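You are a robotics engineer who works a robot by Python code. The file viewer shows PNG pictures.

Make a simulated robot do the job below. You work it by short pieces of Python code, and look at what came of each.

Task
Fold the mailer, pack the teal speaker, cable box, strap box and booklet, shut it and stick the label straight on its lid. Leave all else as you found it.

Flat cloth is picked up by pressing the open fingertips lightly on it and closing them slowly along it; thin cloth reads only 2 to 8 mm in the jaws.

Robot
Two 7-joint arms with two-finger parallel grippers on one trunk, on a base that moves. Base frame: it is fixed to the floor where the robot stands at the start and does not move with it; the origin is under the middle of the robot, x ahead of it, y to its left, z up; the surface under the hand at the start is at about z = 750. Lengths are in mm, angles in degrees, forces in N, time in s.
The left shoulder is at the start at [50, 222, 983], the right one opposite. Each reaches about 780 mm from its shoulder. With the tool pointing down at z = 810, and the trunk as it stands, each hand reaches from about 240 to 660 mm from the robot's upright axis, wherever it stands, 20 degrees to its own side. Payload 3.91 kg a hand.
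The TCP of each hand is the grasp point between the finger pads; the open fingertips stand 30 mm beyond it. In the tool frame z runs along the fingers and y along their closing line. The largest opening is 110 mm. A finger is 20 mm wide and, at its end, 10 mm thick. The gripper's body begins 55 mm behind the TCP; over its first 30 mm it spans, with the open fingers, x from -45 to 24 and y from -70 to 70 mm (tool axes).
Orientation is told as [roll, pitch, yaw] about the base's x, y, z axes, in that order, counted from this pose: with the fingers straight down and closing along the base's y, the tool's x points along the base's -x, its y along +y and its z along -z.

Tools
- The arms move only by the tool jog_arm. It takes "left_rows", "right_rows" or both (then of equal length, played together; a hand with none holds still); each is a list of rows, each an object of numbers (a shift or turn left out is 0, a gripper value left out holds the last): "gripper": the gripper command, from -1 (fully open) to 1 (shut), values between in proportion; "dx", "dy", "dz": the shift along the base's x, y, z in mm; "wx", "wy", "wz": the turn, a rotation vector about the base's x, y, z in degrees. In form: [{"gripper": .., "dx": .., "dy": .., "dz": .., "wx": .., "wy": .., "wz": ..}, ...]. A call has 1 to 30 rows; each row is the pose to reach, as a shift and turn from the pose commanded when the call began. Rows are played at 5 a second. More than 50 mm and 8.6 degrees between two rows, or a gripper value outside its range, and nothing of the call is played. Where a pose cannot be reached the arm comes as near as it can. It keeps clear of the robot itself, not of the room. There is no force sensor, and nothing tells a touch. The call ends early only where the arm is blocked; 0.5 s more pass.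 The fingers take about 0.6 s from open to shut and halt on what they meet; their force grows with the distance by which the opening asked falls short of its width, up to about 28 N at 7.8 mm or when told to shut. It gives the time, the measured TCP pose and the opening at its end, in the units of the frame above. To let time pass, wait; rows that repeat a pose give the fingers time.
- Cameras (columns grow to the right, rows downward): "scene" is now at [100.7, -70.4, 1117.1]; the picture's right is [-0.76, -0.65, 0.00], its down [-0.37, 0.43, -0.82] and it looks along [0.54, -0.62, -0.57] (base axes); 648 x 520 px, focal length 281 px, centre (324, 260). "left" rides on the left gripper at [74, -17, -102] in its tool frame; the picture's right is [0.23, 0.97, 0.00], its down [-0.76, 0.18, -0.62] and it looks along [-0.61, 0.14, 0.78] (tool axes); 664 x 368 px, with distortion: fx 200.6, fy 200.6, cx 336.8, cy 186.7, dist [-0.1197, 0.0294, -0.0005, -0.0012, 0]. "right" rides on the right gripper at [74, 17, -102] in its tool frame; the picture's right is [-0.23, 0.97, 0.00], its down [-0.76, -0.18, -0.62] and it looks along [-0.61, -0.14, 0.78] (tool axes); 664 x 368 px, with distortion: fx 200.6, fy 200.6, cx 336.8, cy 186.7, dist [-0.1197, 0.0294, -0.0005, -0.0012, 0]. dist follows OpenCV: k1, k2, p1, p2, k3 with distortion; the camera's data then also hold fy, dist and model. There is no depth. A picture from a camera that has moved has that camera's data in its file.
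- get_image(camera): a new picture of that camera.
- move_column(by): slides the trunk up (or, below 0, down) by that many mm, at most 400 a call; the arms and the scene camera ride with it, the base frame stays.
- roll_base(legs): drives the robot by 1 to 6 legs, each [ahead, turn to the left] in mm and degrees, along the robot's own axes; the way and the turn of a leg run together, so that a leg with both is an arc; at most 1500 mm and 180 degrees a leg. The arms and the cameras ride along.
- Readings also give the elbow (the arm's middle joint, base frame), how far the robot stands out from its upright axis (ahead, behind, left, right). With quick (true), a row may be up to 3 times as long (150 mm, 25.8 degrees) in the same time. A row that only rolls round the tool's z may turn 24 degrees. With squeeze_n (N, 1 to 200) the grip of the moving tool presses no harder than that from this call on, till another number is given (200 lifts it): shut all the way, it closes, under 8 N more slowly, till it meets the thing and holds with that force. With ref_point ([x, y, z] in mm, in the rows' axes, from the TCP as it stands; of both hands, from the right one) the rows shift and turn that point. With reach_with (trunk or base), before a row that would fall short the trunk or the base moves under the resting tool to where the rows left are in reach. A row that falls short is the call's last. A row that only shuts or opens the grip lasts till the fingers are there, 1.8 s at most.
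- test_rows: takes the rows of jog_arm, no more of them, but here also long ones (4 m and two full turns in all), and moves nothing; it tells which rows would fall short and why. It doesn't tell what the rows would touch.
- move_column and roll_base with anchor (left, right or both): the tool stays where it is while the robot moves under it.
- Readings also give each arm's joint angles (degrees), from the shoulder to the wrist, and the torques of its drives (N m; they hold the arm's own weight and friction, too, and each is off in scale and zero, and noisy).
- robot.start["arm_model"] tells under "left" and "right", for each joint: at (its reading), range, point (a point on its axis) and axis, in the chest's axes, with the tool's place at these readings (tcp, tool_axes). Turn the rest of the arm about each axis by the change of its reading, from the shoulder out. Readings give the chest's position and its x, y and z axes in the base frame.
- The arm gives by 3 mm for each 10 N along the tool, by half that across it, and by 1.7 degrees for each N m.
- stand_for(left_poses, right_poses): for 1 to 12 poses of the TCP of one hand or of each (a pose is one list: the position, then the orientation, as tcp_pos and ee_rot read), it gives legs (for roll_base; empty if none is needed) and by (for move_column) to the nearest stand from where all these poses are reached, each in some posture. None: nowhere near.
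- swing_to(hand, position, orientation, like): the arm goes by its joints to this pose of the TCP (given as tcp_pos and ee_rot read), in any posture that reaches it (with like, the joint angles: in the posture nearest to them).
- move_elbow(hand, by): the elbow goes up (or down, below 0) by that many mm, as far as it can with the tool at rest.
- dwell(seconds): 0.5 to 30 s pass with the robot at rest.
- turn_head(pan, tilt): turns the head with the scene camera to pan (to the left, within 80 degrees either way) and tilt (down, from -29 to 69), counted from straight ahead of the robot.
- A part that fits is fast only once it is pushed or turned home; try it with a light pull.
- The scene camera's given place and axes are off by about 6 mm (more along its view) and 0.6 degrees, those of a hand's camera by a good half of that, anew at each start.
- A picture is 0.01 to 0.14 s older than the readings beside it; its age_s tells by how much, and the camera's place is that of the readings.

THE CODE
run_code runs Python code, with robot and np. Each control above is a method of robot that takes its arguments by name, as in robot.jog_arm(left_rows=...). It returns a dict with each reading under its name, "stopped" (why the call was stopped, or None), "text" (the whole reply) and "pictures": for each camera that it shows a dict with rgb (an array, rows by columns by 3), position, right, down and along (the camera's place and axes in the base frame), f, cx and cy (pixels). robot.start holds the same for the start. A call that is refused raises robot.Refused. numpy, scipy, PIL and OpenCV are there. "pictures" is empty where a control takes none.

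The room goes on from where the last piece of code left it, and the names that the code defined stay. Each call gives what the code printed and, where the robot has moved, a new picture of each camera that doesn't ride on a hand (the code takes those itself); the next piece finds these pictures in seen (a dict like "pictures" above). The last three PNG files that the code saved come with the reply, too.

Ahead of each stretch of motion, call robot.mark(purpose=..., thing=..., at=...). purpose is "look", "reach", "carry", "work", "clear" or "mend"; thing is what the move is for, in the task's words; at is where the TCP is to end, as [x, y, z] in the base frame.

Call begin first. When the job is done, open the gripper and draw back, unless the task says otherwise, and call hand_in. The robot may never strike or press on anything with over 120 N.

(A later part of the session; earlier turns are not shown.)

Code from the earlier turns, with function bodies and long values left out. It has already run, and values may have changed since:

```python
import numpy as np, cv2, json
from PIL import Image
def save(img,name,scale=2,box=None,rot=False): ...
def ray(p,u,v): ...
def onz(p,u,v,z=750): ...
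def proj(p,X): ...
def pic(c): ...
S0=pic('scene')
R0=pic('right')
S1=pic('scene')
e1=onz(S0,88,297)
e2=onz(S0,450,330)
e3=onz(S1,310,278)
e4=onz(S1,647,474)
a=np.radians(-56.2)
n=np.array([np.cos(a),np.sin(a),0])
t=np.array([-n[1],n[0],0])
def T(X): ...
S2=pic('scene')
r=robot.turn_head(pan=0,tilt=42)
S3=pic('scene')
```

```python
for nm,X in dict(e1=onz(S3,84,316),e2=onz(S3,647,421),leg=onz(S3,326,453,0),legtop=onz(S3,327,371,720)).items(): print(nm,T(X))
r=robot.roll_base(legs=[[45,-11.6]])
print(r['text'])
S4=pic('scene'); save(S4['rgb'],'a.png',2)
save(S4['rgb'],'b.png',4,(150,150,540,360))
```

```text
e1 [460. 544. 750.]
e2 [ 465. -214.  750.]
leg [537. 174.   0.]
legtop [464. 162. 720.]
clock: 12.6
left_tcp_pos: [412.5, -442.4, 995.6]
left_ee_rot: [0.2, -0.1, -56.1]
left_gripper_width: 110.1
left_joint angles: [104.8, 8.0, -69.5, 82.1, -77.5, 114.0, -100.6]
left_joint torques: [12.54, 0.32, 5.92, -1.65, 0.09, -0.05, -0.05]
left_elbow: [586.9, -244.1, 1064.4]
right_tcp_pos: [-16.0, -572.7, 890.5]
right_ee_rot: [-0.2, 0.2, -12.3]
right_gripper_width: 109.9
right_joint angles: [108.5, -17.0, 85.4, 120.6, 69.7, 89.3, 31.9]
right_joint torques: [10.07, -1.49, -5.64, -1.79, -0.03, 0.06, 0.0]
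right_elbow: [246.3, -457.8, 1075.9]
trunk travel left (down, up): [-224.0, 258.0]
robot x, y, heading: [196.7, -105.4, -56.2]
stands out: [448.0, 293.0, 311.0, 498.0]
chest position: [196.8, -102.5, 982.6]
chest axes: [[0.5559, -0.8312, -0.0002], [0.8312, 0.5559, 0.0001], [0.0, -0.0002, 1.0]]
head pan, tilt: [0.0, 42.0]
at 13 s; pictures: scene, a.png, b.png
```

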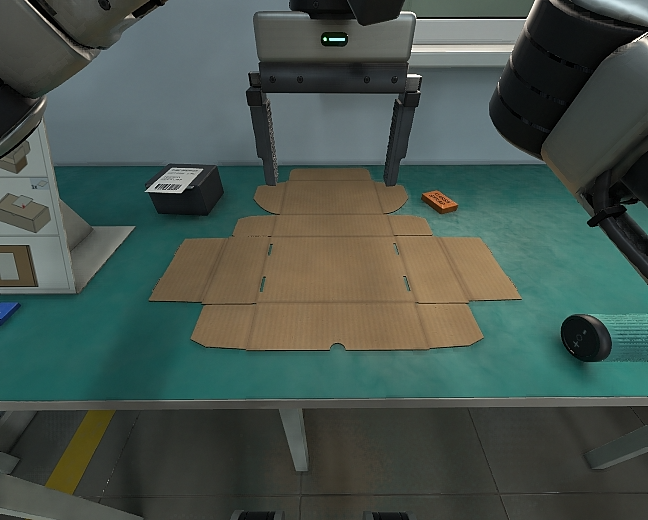

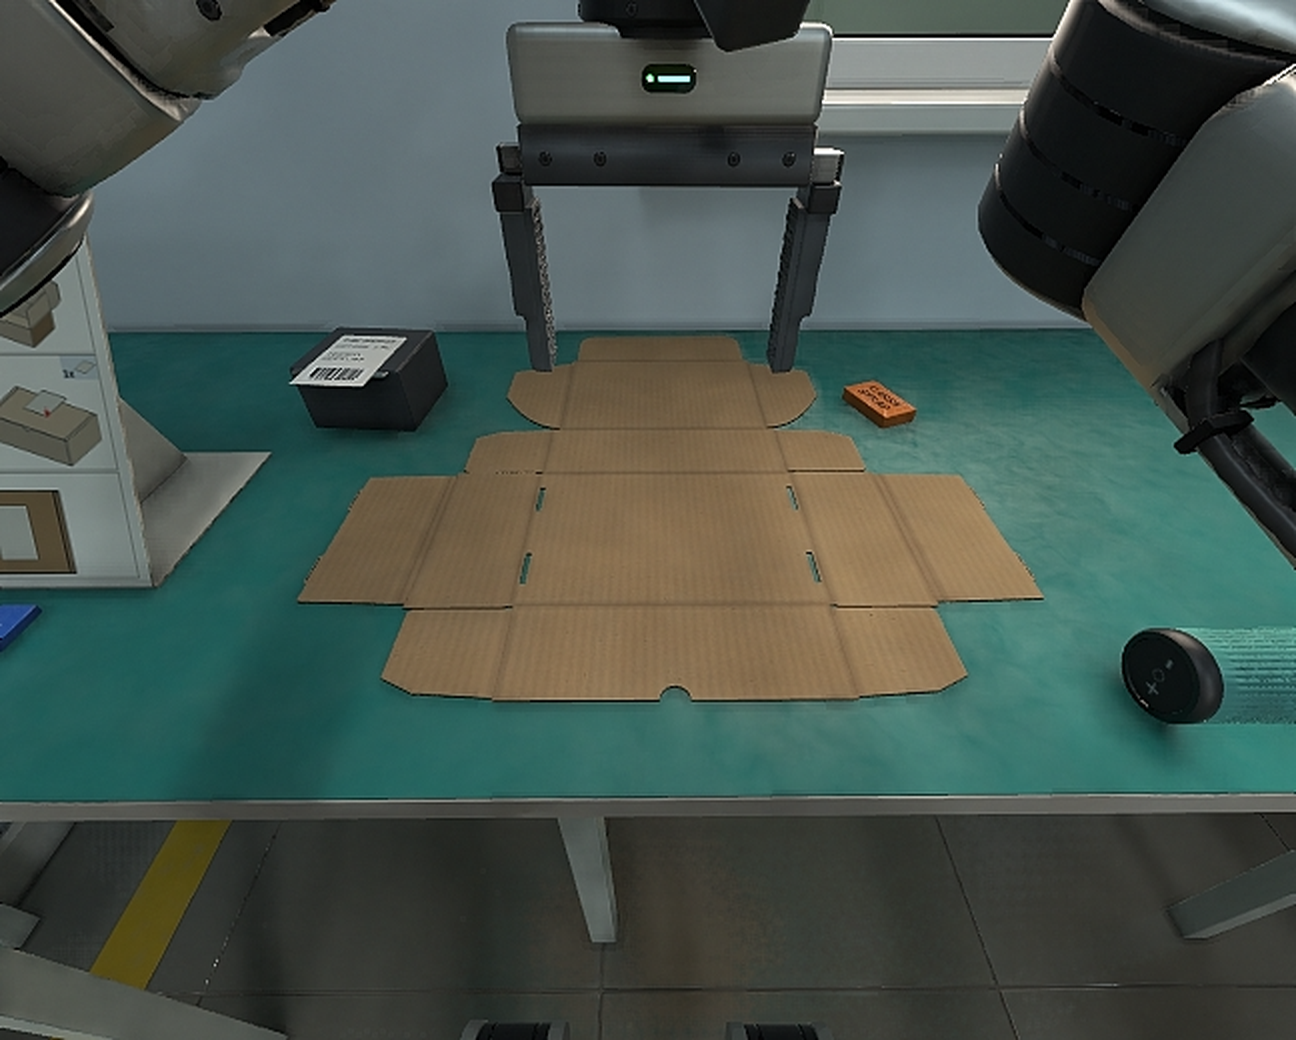

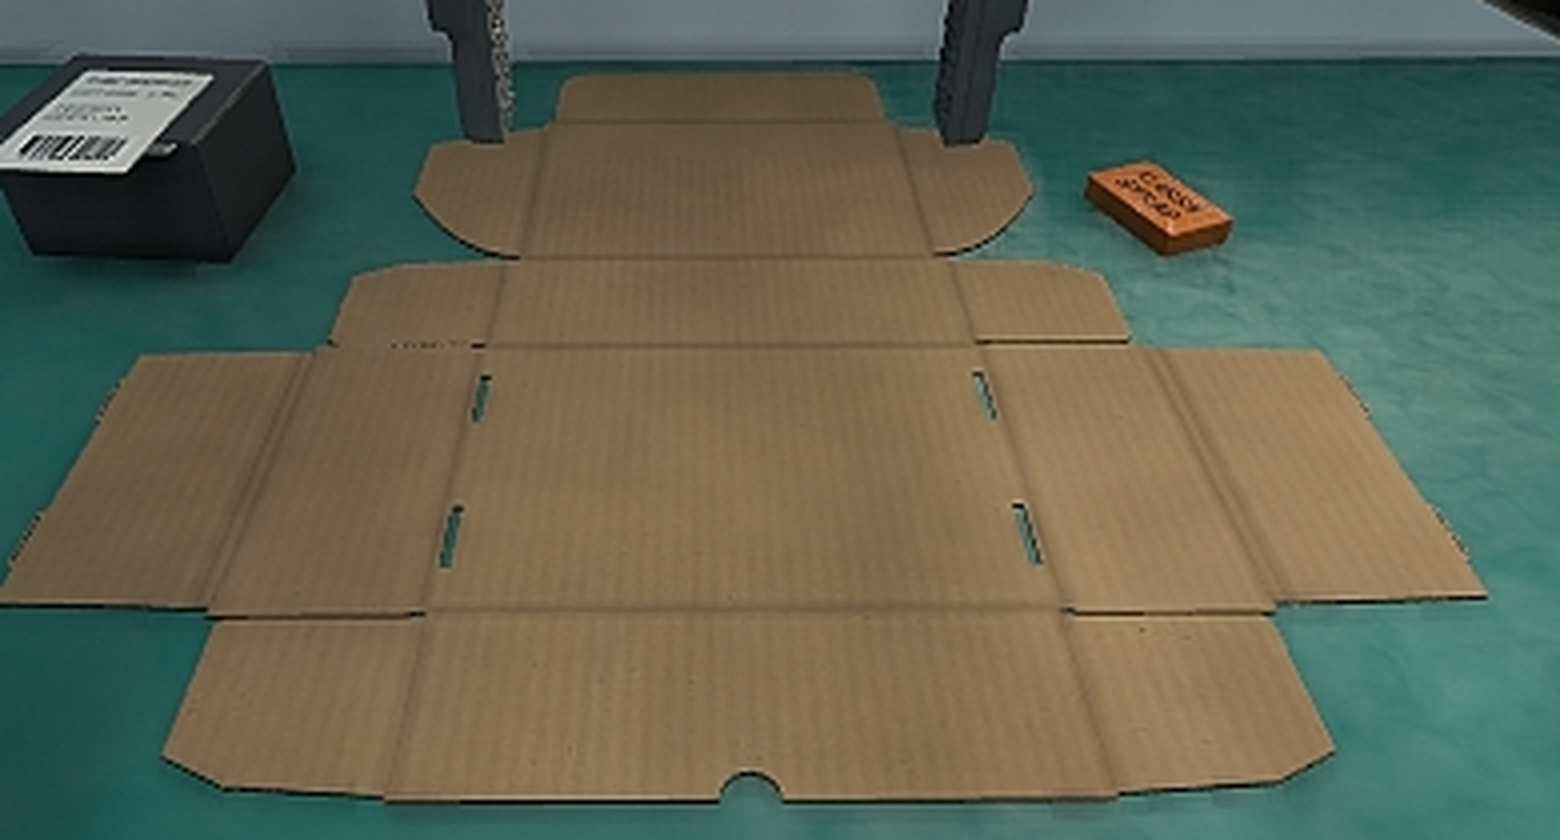

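```python
from scipy.spatial.transform import Rotation as Rot
HD=np.radians(-56.2); RW=Rot.from_euler('z',HD).as_matrix(); OW=np.array([196.7,-105.4,0])
def W(X): return RW.T@(np.array(X,float)-OW)
def B(X): return RW@np.array(X,float)+OW
def wz(p,u,v,z=750): return W(onz(p,u,v,z))
def pw(p,X): return proj(p,np.array([B(x) for x in np.atleast_2d(X)]))
def topview(p,z,x0,x1,y0,y1,s=2,grid=50):
    xs=np.arange(x1,x0,-1/s); ys=np.arange(y1,y0,-1/s)
    YY,XX=np.meshgrid(ys,xs)
    P=np.stack([XX.ravel(),YY.ravel(),np.full(XX.size,z)],1)@RW.T+OW
    uv=proj(p,P).astype(np.float32)
    im=cv2.remap(p['rgb'],uv[:,0].reshape(XX.shape),uv[:,1].reshape(XX.shape),cv2.INTER_CUBIC)
    im=np.ascontiguousarray(im)
    if grid:
        for x in np.arange(np.ceil(x0/grid)*grid,x1,grid):
            for y in np.arange(np.ceil(y0/grid)*grid,y1,grid):
                c=(int((y1-y)*s),int((x1-x)*s)); cv2.drawMarker(im,c,(255,255,0),cv2.MARKER_CROSS,6,1)
            cv2.putText(im,str(int(x)),(2,int((x1-x)*s)),0,0.45,(255,255,255),1)
        for y in np.arange(np.ceil(y0/grid)*grid,y1,grid):
            cv2.putText(im,str(int(y)),(int((y1-y)*s)-12,12),0,0.45,(255,255,255),1)
    return im
Image.fromarray(topview(S4,752,230,980,-450,450,1.6)).save('a.png')
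Image.fromarray(topview(S3,752,230,980,-450,450,1.6)).save('b.png')
L4=pic('left');R4=pic('right')
save(np.vstack([L4['rgb'][::-1,::-1],R4['rgb'][::-1,::-1]]),'c.png',2)
```

```text
at 13 s; pictures: a.png, b.png, c.png
```

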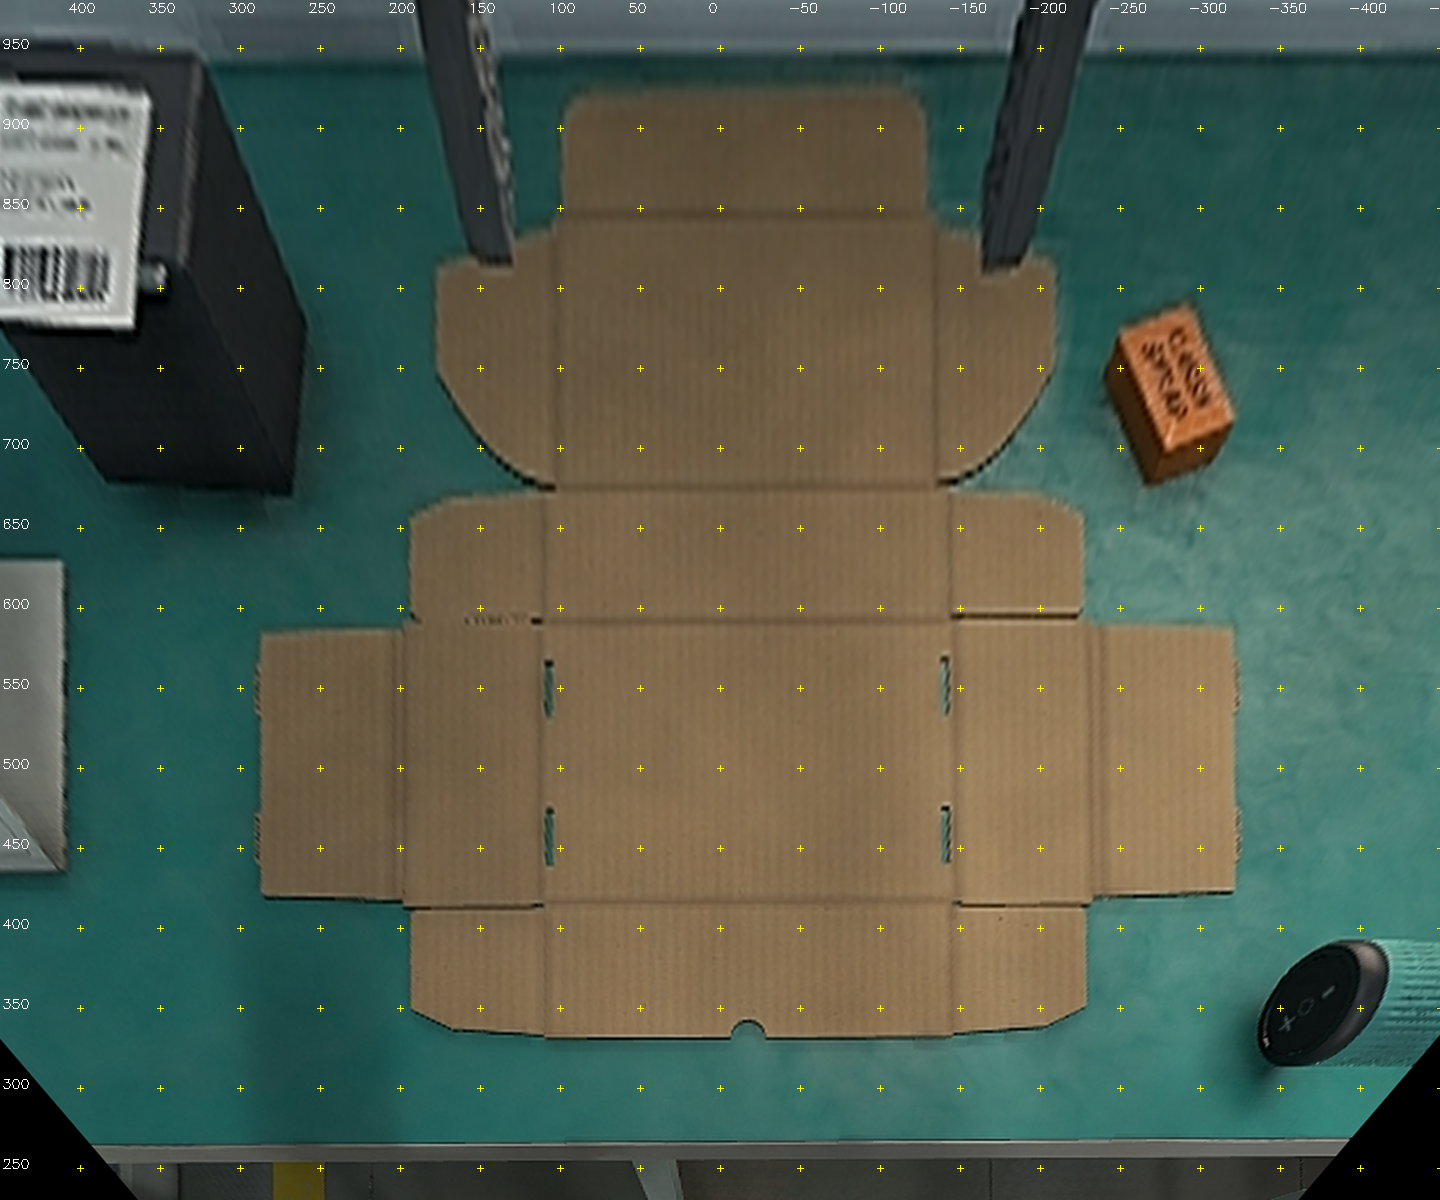

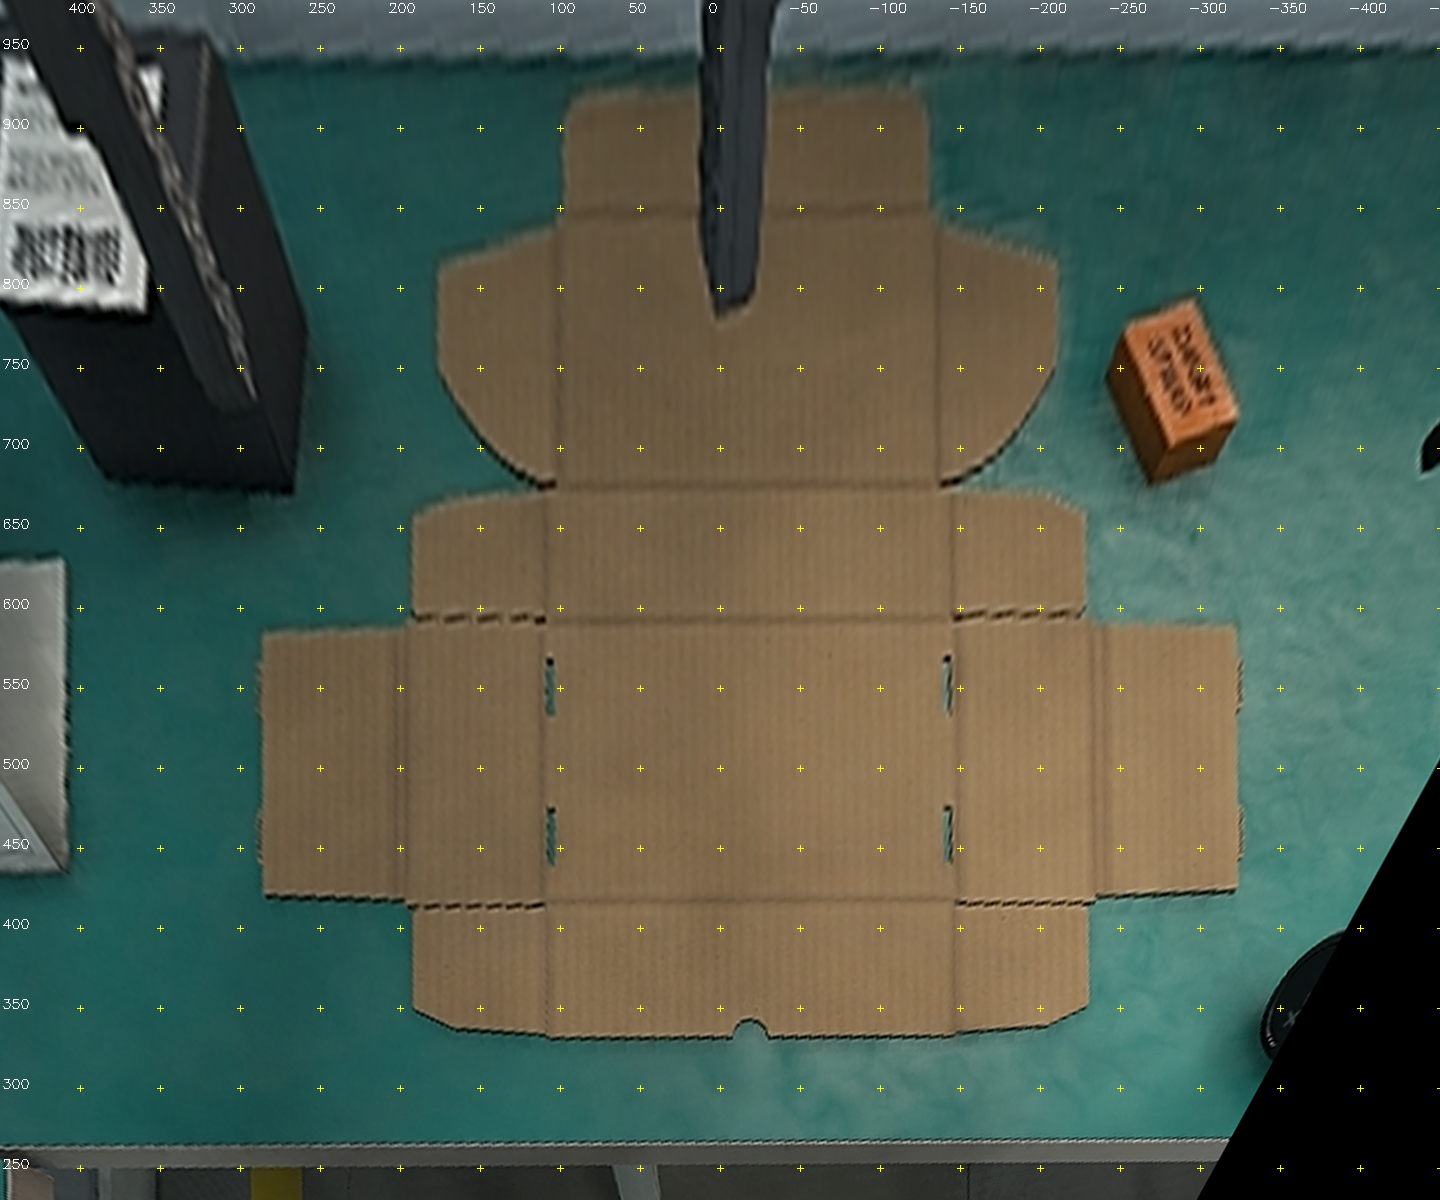

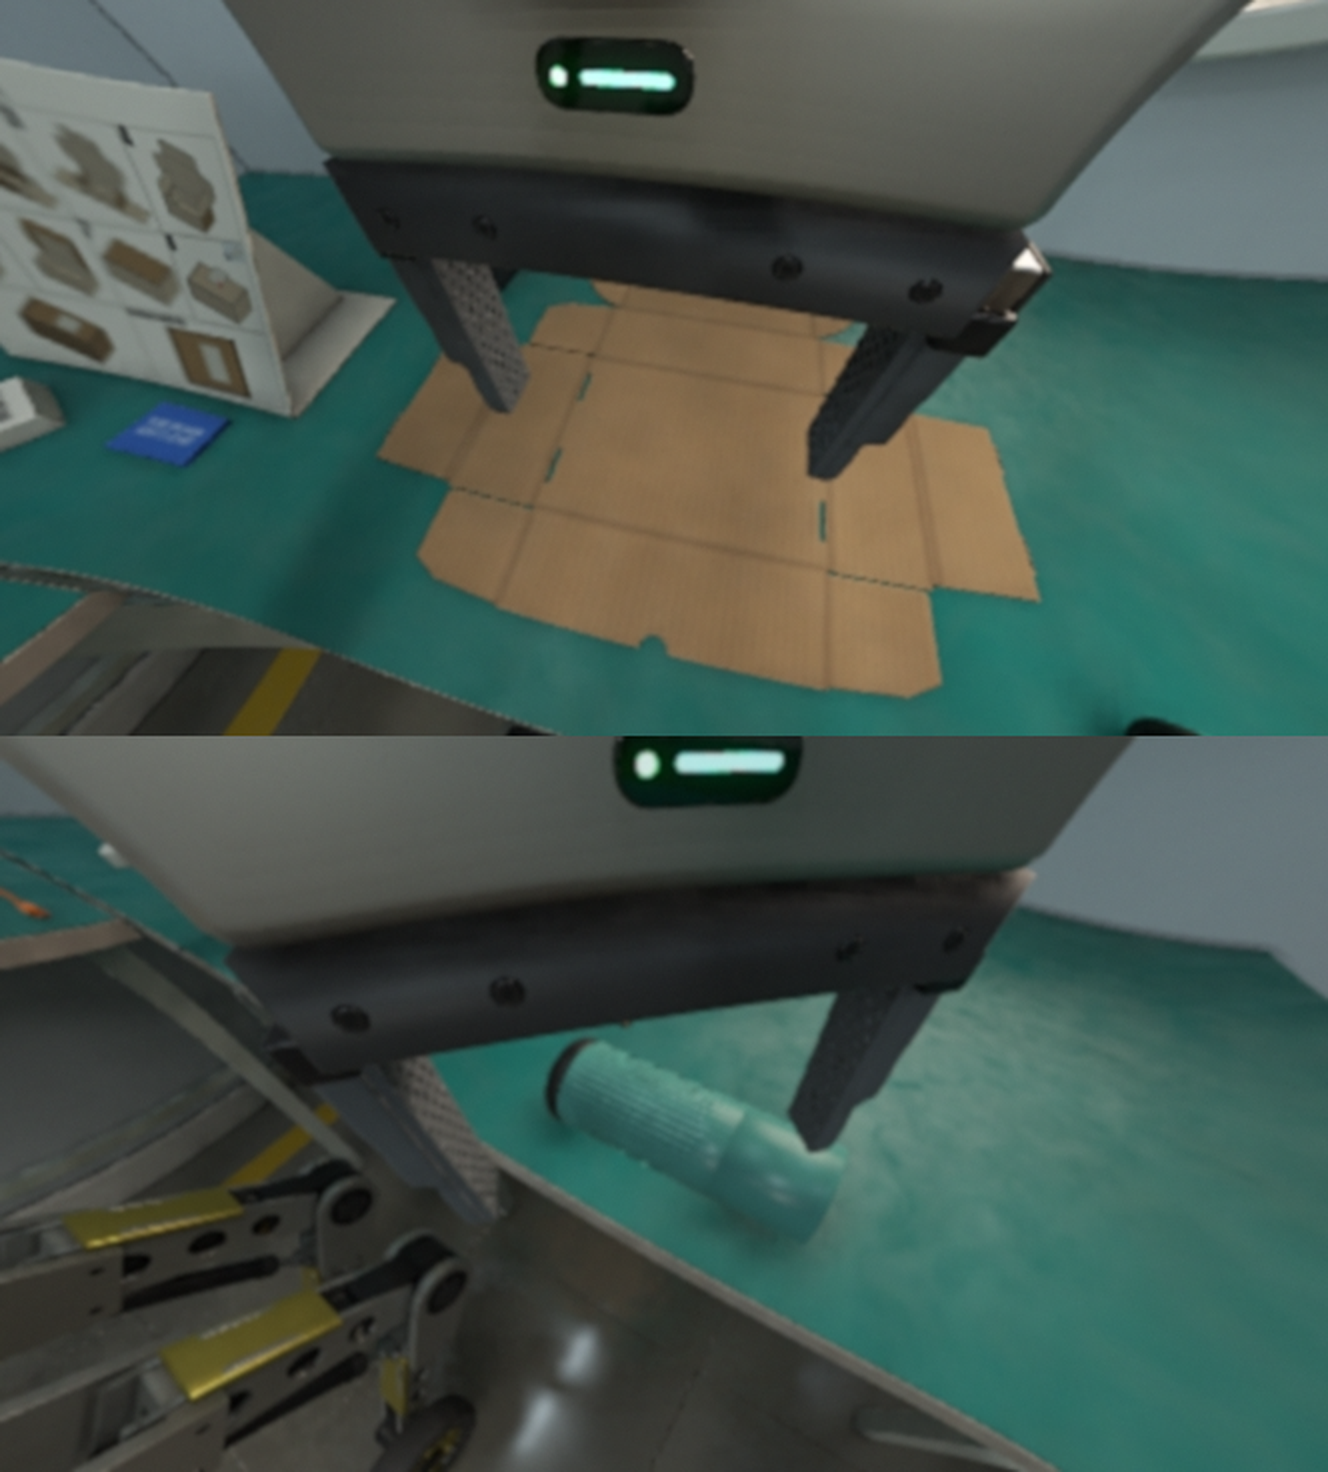

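```python
from scipy.spatial.transform import Slerp
R00=np.diag([-1.,1,-1])
def Rx(a): return Rot.from_euler('x',a,degrees=True).as_matrix()
def Ry(a): return Rot.from_euler('y',a,degrees=True).as_matrix()
def Rz(a): return Rot.from_euler('z',a,degrees=True).as_matrix()
def ori(yaw,rx=0,ry=0):  # tool axes in W: first yaw, then tilt about W x, then about W y
    return Ry(ry)@Rx(rx)@Rz(yaw)@R00
LAST={}
def meas(h,r=None):
    r=r or LAST['r']
    return W(r[h+'_tcp_pos']), RW.T@Rot.from_euler('xyz',r[h+'_ee_rot'],degrees=True).as_matrix()@R00
LAST['r']=r
CMD={h:list(meas(h))+[110.] for h in('left','right')}
def gcmd(w): return float(np.clip(1-2*w/110,-1,1))
def interp(start,wps,step=40,astep=7):
    # wps: list of (pos,R,width or None[,n rows])
    out=[];p0,R0_,g0=start
    for w in wps:
        p1=np.array(w[0],float) if w[0] is not None else p0; R1=w[1] if w[1] is not None else R0_; g1=w[2] if len(w)>2 and w[2] is not None else g0
        rv=Rot.from_matrix(R1@R0_.T).as_rotvec()
        n=int(max(1,np.ceil(np.linalg.norm(p1-p0)/step),np.ceil(np.degrees(np.linalg.norm(rv))/astep)))
        if len(w)>3: n=max(n,w[3])
        for i in range(1,n+1):
            s=i/n; out.append((p0+(p1-p0)*s,Rot.from_rotvec(rv*s).as_matrix()@R0_,g0+(g1-g0)*s))
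        p0,R0_,g0=p1,R1,g1
    return out
def torows(start,poses):
    rows=[]
    for p,R,g in poses:
        d=RW@(p-start[0]); rv=np.degrees(RW@Rot.from_matrix(R@start[1].T).as_rotvec())
        rows.append(dict(dx=float(d[0]),dy=float(d[1]),dz=float(d[2]),wx=float(rv[0]),wy=float(rv[1]),wz=float(rv[2]),gripper=gcmd(g)))
    return rows
def test(h,wps,step=150,astep=30,start=None):
    ps=interp(CMD[h],wps,step,astep)
    r=robot.test_rows(**{h+'_rows':torows(CMD[h],ps)})
    return r['text']
for h in CMD: print(h,CMD[h][0].round(1),Rot.from_matrix(CMD[h][1]@R00).as_euler('xyz',degrees=True).round(1))
print(test('right',[((310,-250,880),ori(90),110),((305,-105,770),ori(90),110),((330,-105,830),ori(90),110),((420,-105,830),ori(90),110)]))
print(test('left',[((505,55,800),ori(0),60),((505,55,778),ori(0),60),((425,73,778),ori(0),60)]))
```

```text
left [400.1  -8.1 995.6] [ 0.2 -0.1  0.1]
right [ 270.  -436.7  890.5] [-0.2  0.2 43.9]
right hand would fall short: row 2, 3, 4, 5, 6 (row 2: the arm would meet the robot's body; short by 60.0 mm and 15.0 degrees; the last pose is in reach with the trunk moved by -100.0 mm; with reach_with the robot looks for a place from which the rows are in reach)
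every row is in reach
at 13 s; pictures: scene
```

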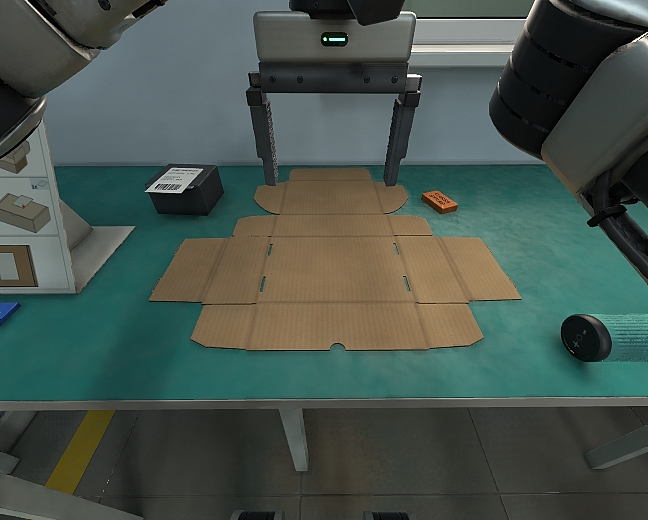

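```python
from scipy.optimize import least_squares
AM=robot.start['arm_model']
def chest(r=None):
    r=r or LAST['r']
    return W(r['chest position']), RW.T@np.array(r['chest axes'])
print(chest())
def fk(h,q,c=None):
    m=AM[h]; R=np.eye(3); p=np.zeros(3); pts=[]
    for i in range(7):
        a=np.array(m['axis'][i]); a=a/np.linalg.norm(a); o=np.array(m['point'][i])
        pts.append(R@o+p)
        Ri=Rot.from_rotvec(a*np.radians(q[i]-m['at'][i])).as_matrix()
        p=R@(o-Ri@o)+p; R=R@Ri
    cp=chest()[0] if c is None else np.array(c,float)
    return R@np.array(m['tcp'])+p+cp, R@np.array(m['tool_axes']), np.array(pts)+cp
for h in CMD:
    p,R,pts=fk(h,LAST['r'][h+'_joint angles']); print(h,p.round(1),Rot.from_matrix(R@R00).as_euler('xyz',degrees=True).round(1),pts[3].round(),W(LAST['r'][h+'_elbow']).round())
def ik(h,p,R,q0,elz=None,c=None,w=0.002):
    lo,hi=np.array(AM[h]['range']).T
    def f(q):
        pp,RR,pts=fk(h,q,c)
        e=list(pp-p)+list(np.degrees(Rot.from_matrix(RR@R.T).as_rotvec())*3)+list(w*(q-q0))
        if elz is not None: e.append(0.05*(pts[3][2]-elz))
        return e
    s=least_squares(f,np.clip(q0,lo+1,hi-1),bounds=(lo,hi))
    pp,RR,pts=fk(h,s.x,c)
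    return s.x,np.linalg.norm(s.fun[:6]),pts[3]
for yaw in (90,120,180,270):
  for elz in (1000,1080):
    for P in [(305,-105,775),(420,-105,830)]:
        q,e,el=ik('right',np.array(P),ori(yaw),np.array([90,50,70,110,70,90,100 if yaw<150 else 0.]),elz)
        print(yaw,elz,P,q.round(),round(e,1),el.round())
```

```text
(array([ -2.3542254 ,   1.69635573, 982.6       ]), array([[-3.81469558e-01, -9.24337182e-01, -1.94357570e-04],
       [ 9.24337182e-01, -3.81469558e-01, -1.10567332e-04],
       [ 0.00000000e+00, -2.00000000e-04,  1.00000000e+00]]))
left [400.7  -6.2 995.4] [ 0.2 -0.   0. ] [ 333.  247. 1065.] [ 332.  247. 1064.]
right [ 269.9 -437.   890.5] [-0.1  0.1 43.9] [ 323. -153. 1076.] [ 320. -155. 1076.]
90 1000 (305, -105, 775) [132. -23. 147. 133.  82.  70.   4.] 132.9 [ 264. -114. 1158.]
90 1000 (420, -105, 830) [125. -23. 147.  80.  55.  86.  58.] 108.8 [ 286. -114. 1127.]
90 1080 (305, -105, 775) [133. -23. 147. 133.  82.  70.   4.] 132.9 [ 264. -114. 1158.]
90 1080 (420, -105, 830) [125. -23. 147.  80.  55.  86.  58.] 108.8 [ 286. -114. 1127.]
120 1000 (305, -105, 775) [163.  84. 147. 144. 164.  13. 172.] 194.2 [  69. -518.  995.]
120 1000 (420, -105, 830) [ 94.  34. -87. 104. -86.  94. 131.] 0.0 [ 306. -369. 1000.]
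120 1080 (305, -105, 775) [163.  84. 147. 144. 164.  13. 172.] 194.2 [  69. -518.  996.]
120 1080 (420, -105, 830) [ 113.   31. -112.  104.  -73.   77.  127.] 0.0 [ 294. -358. 1080.]
180 1000 (305, -105, 775) [132. -23. 147. 133.  82.  70. -86.] 132.9 [ 264. -114. 1158.]
180 1000 (420, -105, 830) [125. -23. 147.  80.  55.  86. -32.] 108.8 [ 286. -114. 1127.]
180 1080 (305, -105, 775) [133. -23. 147. 133.  82.  70. -86.] 132.9 [ 264. -114. 1158.]
180 1080 (420, -105, 830) [125. -23. 147.  80.  55.  86. -32.] 108.8 [ 286. -114. 1127.]
270 1000 (305, -105, 775) [133. -23. 147. 138.  89.  70. 172.] 134.0 [ 264. -114. 1158.]
270 1000 (420, -105, 830) [134. -23. 147. 121.  91.  70. 172.] 149.9 [ 258. -114. 1165.]
270 1080 (305, -105, 775) [133. -23. 147. 139.  89.  70. 172.] 134.0 [ 264. -114. 1159.]
270 1080 (420, -105, 830) [134. -23. 147. 121.  91.  70. 172.] 149.9 [ 258. -114. 1165.]
at 13 s; pictures: none, as the robot has not moved
```

```python
def show(h,P,R,q7,elz=None,c=None,lab=''):
    q,e,el=ik(h,np.array(P,float),R,np.array([90,40,-85,100,-85,95,q7]),elz,c)
    print(lab,P,q.round(),round(e,1),el.round()); return q
for yaw in (90,180,270):
  for elz in (1000,1080):
    for P in [(305,-105,775),(335,-105,775),(420,-105,830),(430,-255,780),(560,-155,780)]:
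        show('right',P,ori(yaw),{90:150,180:50,270:-40}[yaw],elz,lab=f'{yaw} {elz}')
print(robot.test_rows.__doc__)
```

```text
90 1000 (305, -105, 775) [ 134.   19. -140.  130.  -68.   43.  172.] 1.9 [ 264. -304. 1171.]
90 1000 (335, -105, 775) [  66.   36.  -68.  124. -102.  106.  172.] 2.6 [ 282. -379.  888.]
90 1000 (420, -105, 830) [ 94.  34. -87. 104. -86.  94. 161.] 0.0 [ 306. -369. 1000.]
90 1000 (430, -255, 780) [  97.   57. -101.  106.  -88.   84.  139.] 0.0 [ 227. -458. 1000.]
90 1000 (560, -155, 780) [  94.   24. -101.   65.  -82.   84.  130.] 0.0 [ 327. -323. 1000.]
90 1080 (305, -105, 775) [ 135.   18. -140.  130.  -67.   42.  172.] 1.0 [ 262. -299. 1175.]
90 1080 (335, -105, 775) [ 122.   28. -128.  124.  -76.   58.  172.] 0.8 [ 283. -347. 1115.]
90 1080 (420, -105, 830) [ 113.   31. -112.  104.  -73.   77.  157.] 0.0 [ 294. -358. 1080.]
90 1080 (430, -255, 780) [ 122.   49. -134.  106.  -74.   66.  136.] 0.0 [ 232. -434. 1080.]
90 1080 (560, -155, 780) [ 112.   14. -140.   65.  -47.   65.  121.] 0.0 [ 323. -279. 1080.]
180 1000 (305, -105, 775) [ 95.  39. -99. 130. -91.  83.  91.] 0.0 [ 292. -391. 1000.]
180 1000 (335, -105, 775) [ 95.  38. -99. 124. -90.  83.  86.] 0.0 [ 293. -389. 1000.]
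180 1000 (420, -105, 830) [ 94.  34. -87. 104. -86.  94.  71.] 0.0 [ 306. -369. 1000.]
180 1000 (430, -255, 780) [  97.   57. -101.  106.  -88.   84.   49.] 0.0 [ 227. -458. 1000.]
180 1000 (560, -155, 780) [  94.   24. -101.   65.  -82.   84.   40.] 0.0 [ 327. -323. 1000.]
180 1080 (305, -105, 775) [ 114.   33. -119.  130.  -83.   66.   90.] 0.0 [ 287. -369. 1080.]
180 1080 (335, -105, 775) [ 114.   33. -120.  124.  -81.   66.   84.] 0.0 [ 289. -366. 1080.]
180 1080 (420, -105, 830) [ 113.   31. -112.  104.  -73.   77.   67.] 0.0 [ 294. -358. 1080.]
180 1080 (430, -255, 780) [ 122.   49. -134.  106.  -74.   66.   46.] 0.0 [ 232. -434. 1080.]
180 1080 (560, -155, 780) [ 112.   14. -140.   65.  -47.   65.   31.] 0.0 [ 323. -279. 1080.]
270 1000 (305, -105, 775) [ 95.  39. -99. 130. -91.  83.   1.] 0.0 [ 292. -391. 1000.]
270 1000 (335, -105, 775) [ 95.  38. -99. 124. -90.  83.  -4.] 0.0 [ 293. -389. 1000.]
270 1000 (420, -105, 830) [ 94.  34. -87. 104. -86.  94. -19.] 0.0 [ 306. -369. 1000.]
270 1000 (430, -255, 780) [  97.   57. -101.  106.  -88.   84.  -41.] 0.0 [ 227. -458. 1000.]
270 1000 (560, -155, 780) [  94.   24. -101.   65.  -82.   84.  -50.] 0.0 [ 327. -323. 1000.]
270 1080 (305, -105, 775) [ 114.   33. -119.  130.  -83.   66.    0.] 0.0 [ 287. -369. 1080.]
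270 1080 (335, -105, 775) [ 114.   33. -120.  124.  -81.   66.   -6.] 0.0 [ 289. -366. 1080.]
270 1080 (420, -105, 830) [ 113.   31. -112.  104.  -73.   77.  -23.] 0.0 [ 294. -358. 1080.]
270 1080 (430, -255, 780) [ 122.   49. -134.  106.  -74.   66.  -44.] 0.0 [ 232. -434. 1080.]
270 1080 (560, -155, 780) [ 112.   14. -140.   65.  -47.   65.  -59.] 0.0 [ 323. -279. 1080.]
None
at 13 s; pictures: none, as the robot has not moved
```

```python
def rpy(R): return Rot.from_matrix(R@R00).as_euler('xyz',degrees=True)
def report(r,hs=('left','right')):
    for h in hs:
        p,R=meas(h,r)
        e=np.degrees(Rot.from_matrix(R@CMD[h][1].T).as_rotvec())
        print(h,'at',p.round(1),'err',(p-CMD[h][0]).round(1),'rot err',e.round(1),'w',r[h+'_gripper_width'],'q',np.round(r[h+'_joint angles']).astype(int).tolist(),'el',W(r[h+'_elbow']).round())
    print('t',r['clock'],'chest',W(r['chest position']).round(1),'stopped',r['stopped'])
def play(left=None,right=None,quiet=False,**kw):
    P={h:v for h,v in(('left',left),('right',right)) if v}
    n=max(len(v) for v in P.values())
    for h in P: P[h]=list(P[h])+[P[h][-1]]*(n-len(P[h]))
    k=int(np.ceil(n/30)); m=int(np.ceil(n/k))
    for i in range(0,n,m):
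        args={h+'_rows':torows(CMD[h],P[h][i:i+m]) for h in P}
        r=robot.jog_arm(**args,**kw); LAST['r']=r
        bad=r['stopped'] or 'short' in r['text'] or 'blocked' in r['text']
        for h in P: CMD[h]=list(P[h][i:i+m][-1])
        if bad:
            print('!!!',r['text']); report(r)
            for h in P: CMD[h][0],CMD[h][1]=meas(h,r)
            return r
    if not quiet: report(r)
    return r
def go(left=None,right=None,step=35,astep=7,**kw):
    return play(interp(CMD['left'],left,step,astep) if left else None,interp(CMD['right'],right,step,astep) if right else None,**kw)
def mark(purpose,thing,at): robot.mark(purpose=purpose,thing=thing,at=[float(x) for x in B(at).round(1)])
def hands(scale=2,name='h.png',rot=(False,False)):
    global PL,PR
    PL=pic('left');PR=pic('right')
    save(np.vstack([PL['rgb'][::-1,::-1] if rot[0] else PL['rgb'],PR['rgb'][::-1,::-1] if rot[1] else PR['rgb']]),name,scale)
mark('reach','mailer floor',(535,47,800))
r=go(left=[((480,25,900),ori(0),80),((535,47,815),ori(0),60),((535,47,797),ori(0),60)],right=[((330,-470,990),None,110)])
print(r['text']); print(r['pictures'].keys())
hands(rot=(True,True))
```

```text
left at [536.7  47.1 796.1] err [ 1.7  0.1 -0.9] rot err [ 0.1  0.3 -0. ] w 60.0 q [91, 11, -91, 63, -88, 90, -128] el [343. 260. 988.]
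right at [ 330.  -471.   989.1] err [-0.  -1.  -0.9] rot err [0. 0. 0.] w 109.9 q [115, -10, 79, 95, 63, 101, 46] el [ 315. -191. 1115.]
t 14.6 chest [ -2.3   1.8 982.9] stopped None
clock: 14.6
left_tcp_pos: [534.4, -525.2, 796.1]
left_ee_rot: [0.1, 0.3, -56.2]
left_gripper_width: 60.0
left_joint angles: [91.1, 11.1, -91.3, 62.7, -88.3, 89.7, -128.4]
left_joint torques: [15.73, -0.49, 5.76, -0.57, 0.09, -0.01, -0.01]
left_elbow: [603.5, -245.8, 988.1]
right_tcp_pos: [-11.1, -641.6, 989.1]
right_ee_rot: [-0.2, 0.2, -12.3]
right_gripper_width: 109.9
right_joint angles: [115.4, -9.7, 79.4, 95.0, 63.1, 101.3, 45.7]
right_joint torques: [11.03, -2.22, -5.62, -1.99, -0.02, 0.03, -0.03]
right_elbow: [213.1, -472.9, 1115.1]
left joints allow a turn about the tool's z of: [40.0, -300.0]
right joints allow a turn about the tool's z of: [130.0, -270.0]
trunk travel left (down, up): [-224.0, 258.0]
robot x, y, heading: [196.9, -105.5, -56.2]
stands out: [588.0, 293.0, 323.0, 532.0]
chest position: [196.9, -102.5, 982.9]
chest axes: [[0.5556, -0.8315, 0.0001], [0.8315, 0.5556, 0.0], [-0.0001, 0.0, 1.0]]
head pan, tilt: [0.0, 42.0]
dict_keys([])
at 15 s; pictures: scene, h.png
```

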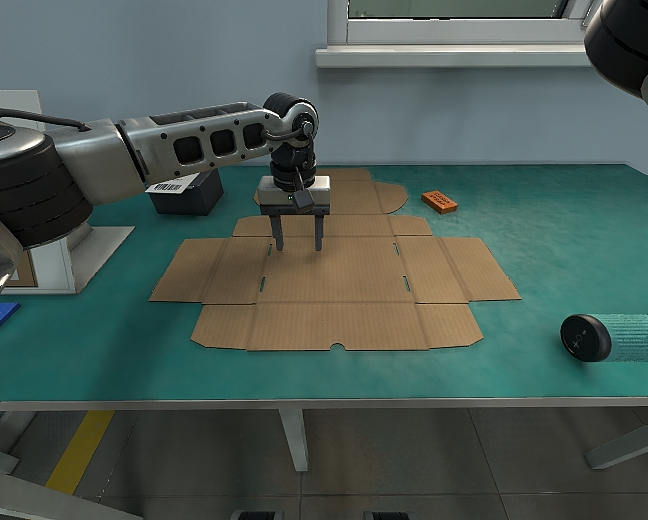

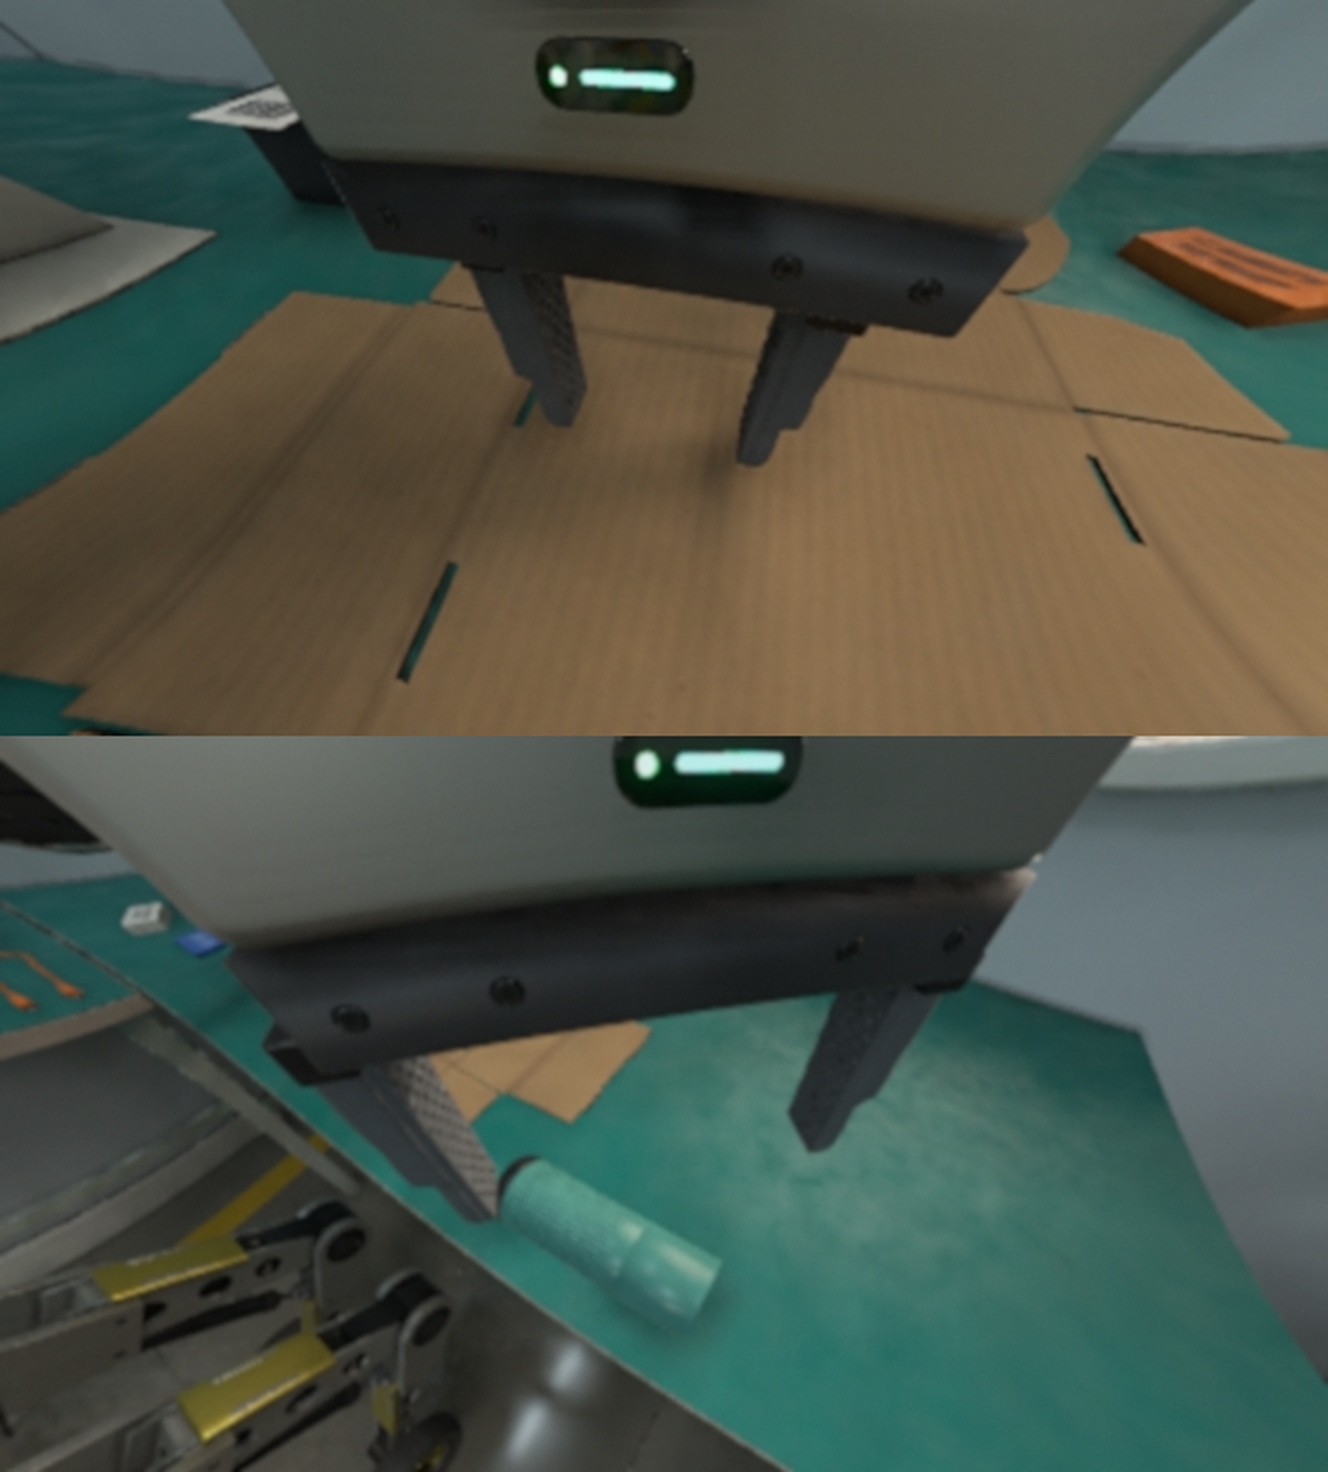

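```python
def tri(*obs):
    A=np.zeros((3,3));b=np.zeros(3);rs=[]
    for p,u,v in obs:
        o,d=ray(p,u,v); M=np.eye(3)-np.outer(d,d); A+=M;b+=M@o; rs.append((o,M))
    X=np.linalg.solve(A,b)
    return W(X).round(1),[round(float(np.linalg.norm(M@(X-o))),1) for o,M in rs]
L5=PL; S5=seen['scene']
ims=[topview(p,752,400,620,-170,130,4,grid=25) for p in (L5,L4,S4)]
Image.fromarray(ims[0]).save('a.png');Image.fromarray(ims[1]).save('b.png');Image.fromarray(ims[2]).save('c.png')
```

```text
at 15 s; pictures: a.png, b.png, c.png
```

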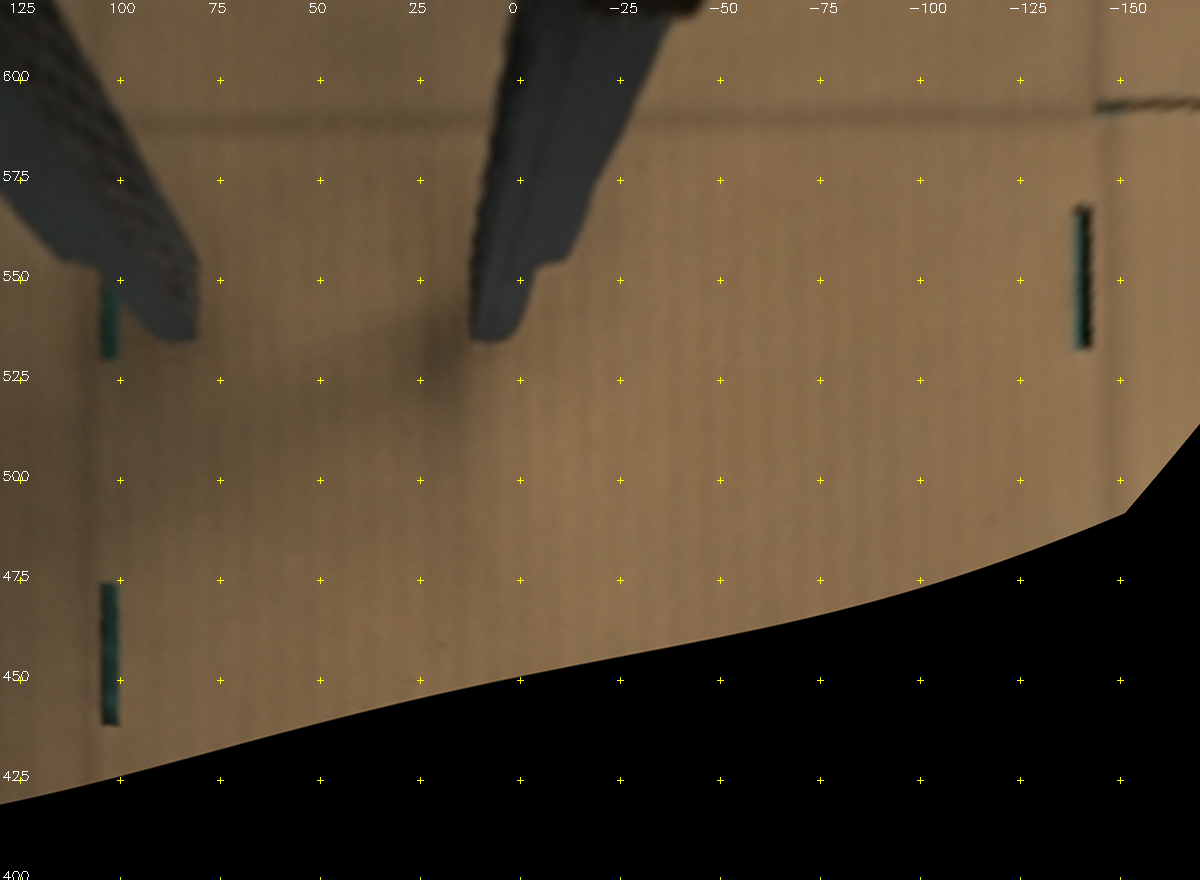

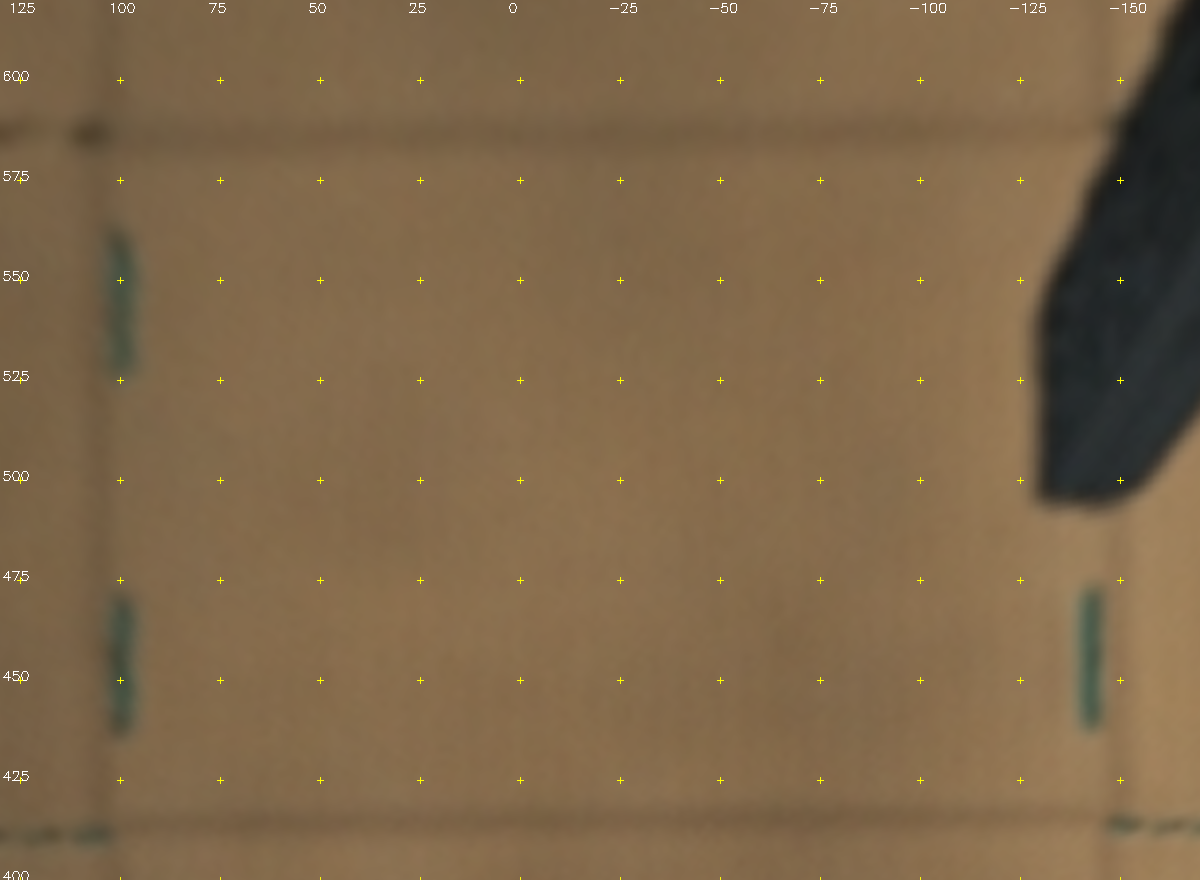

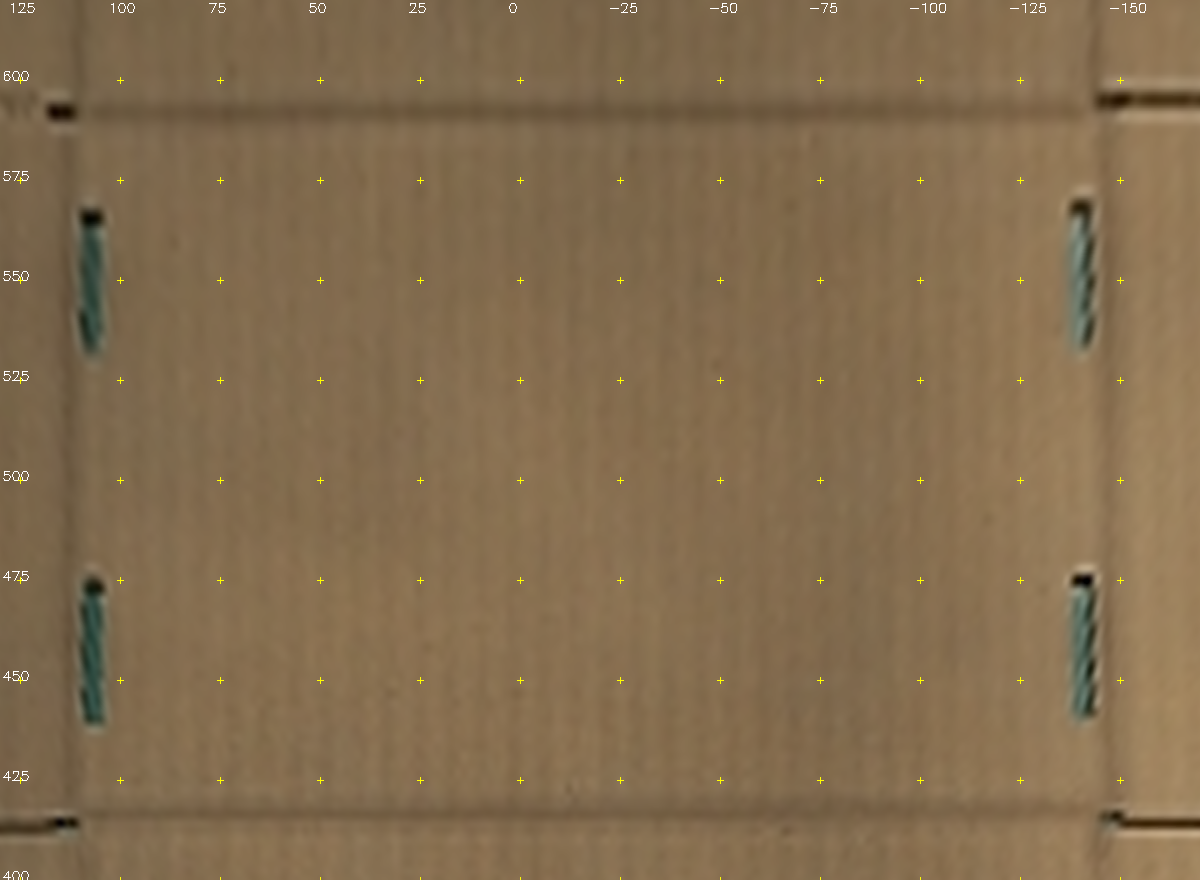

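```python
def swing(h,p,R,like):
    eb=Rot.from_matrix(RW@R@R00).as_euler('xyz',degrees=True)
    r=robot.swing_to(hand=h,position=[float(x) for x in B(p)],orientation=[float(x) for x in eb],like=[float(x) for x in like])
    LAST['r']=r; CMD[h][0]=np.array(p,float); CMD[h][1]=R
    report(r); return r
q=show('right',(350,-260,930),ori(270),-20,1010)
mark('reach','mailer front wall',(350,-260,930))
try:
    r=swing('right',(350,-260,930),ori(270),q); print(r['text'])
except robot.Refused as e: print('refused',e)
```

```text
(350, -260, 930) [ 98.  63. -70. 118. -73. 111. -31.] 0.0 [ 196. -478. 1010.]
refused it found no way there; nothing moved
at 15 s; pictures: scene
```

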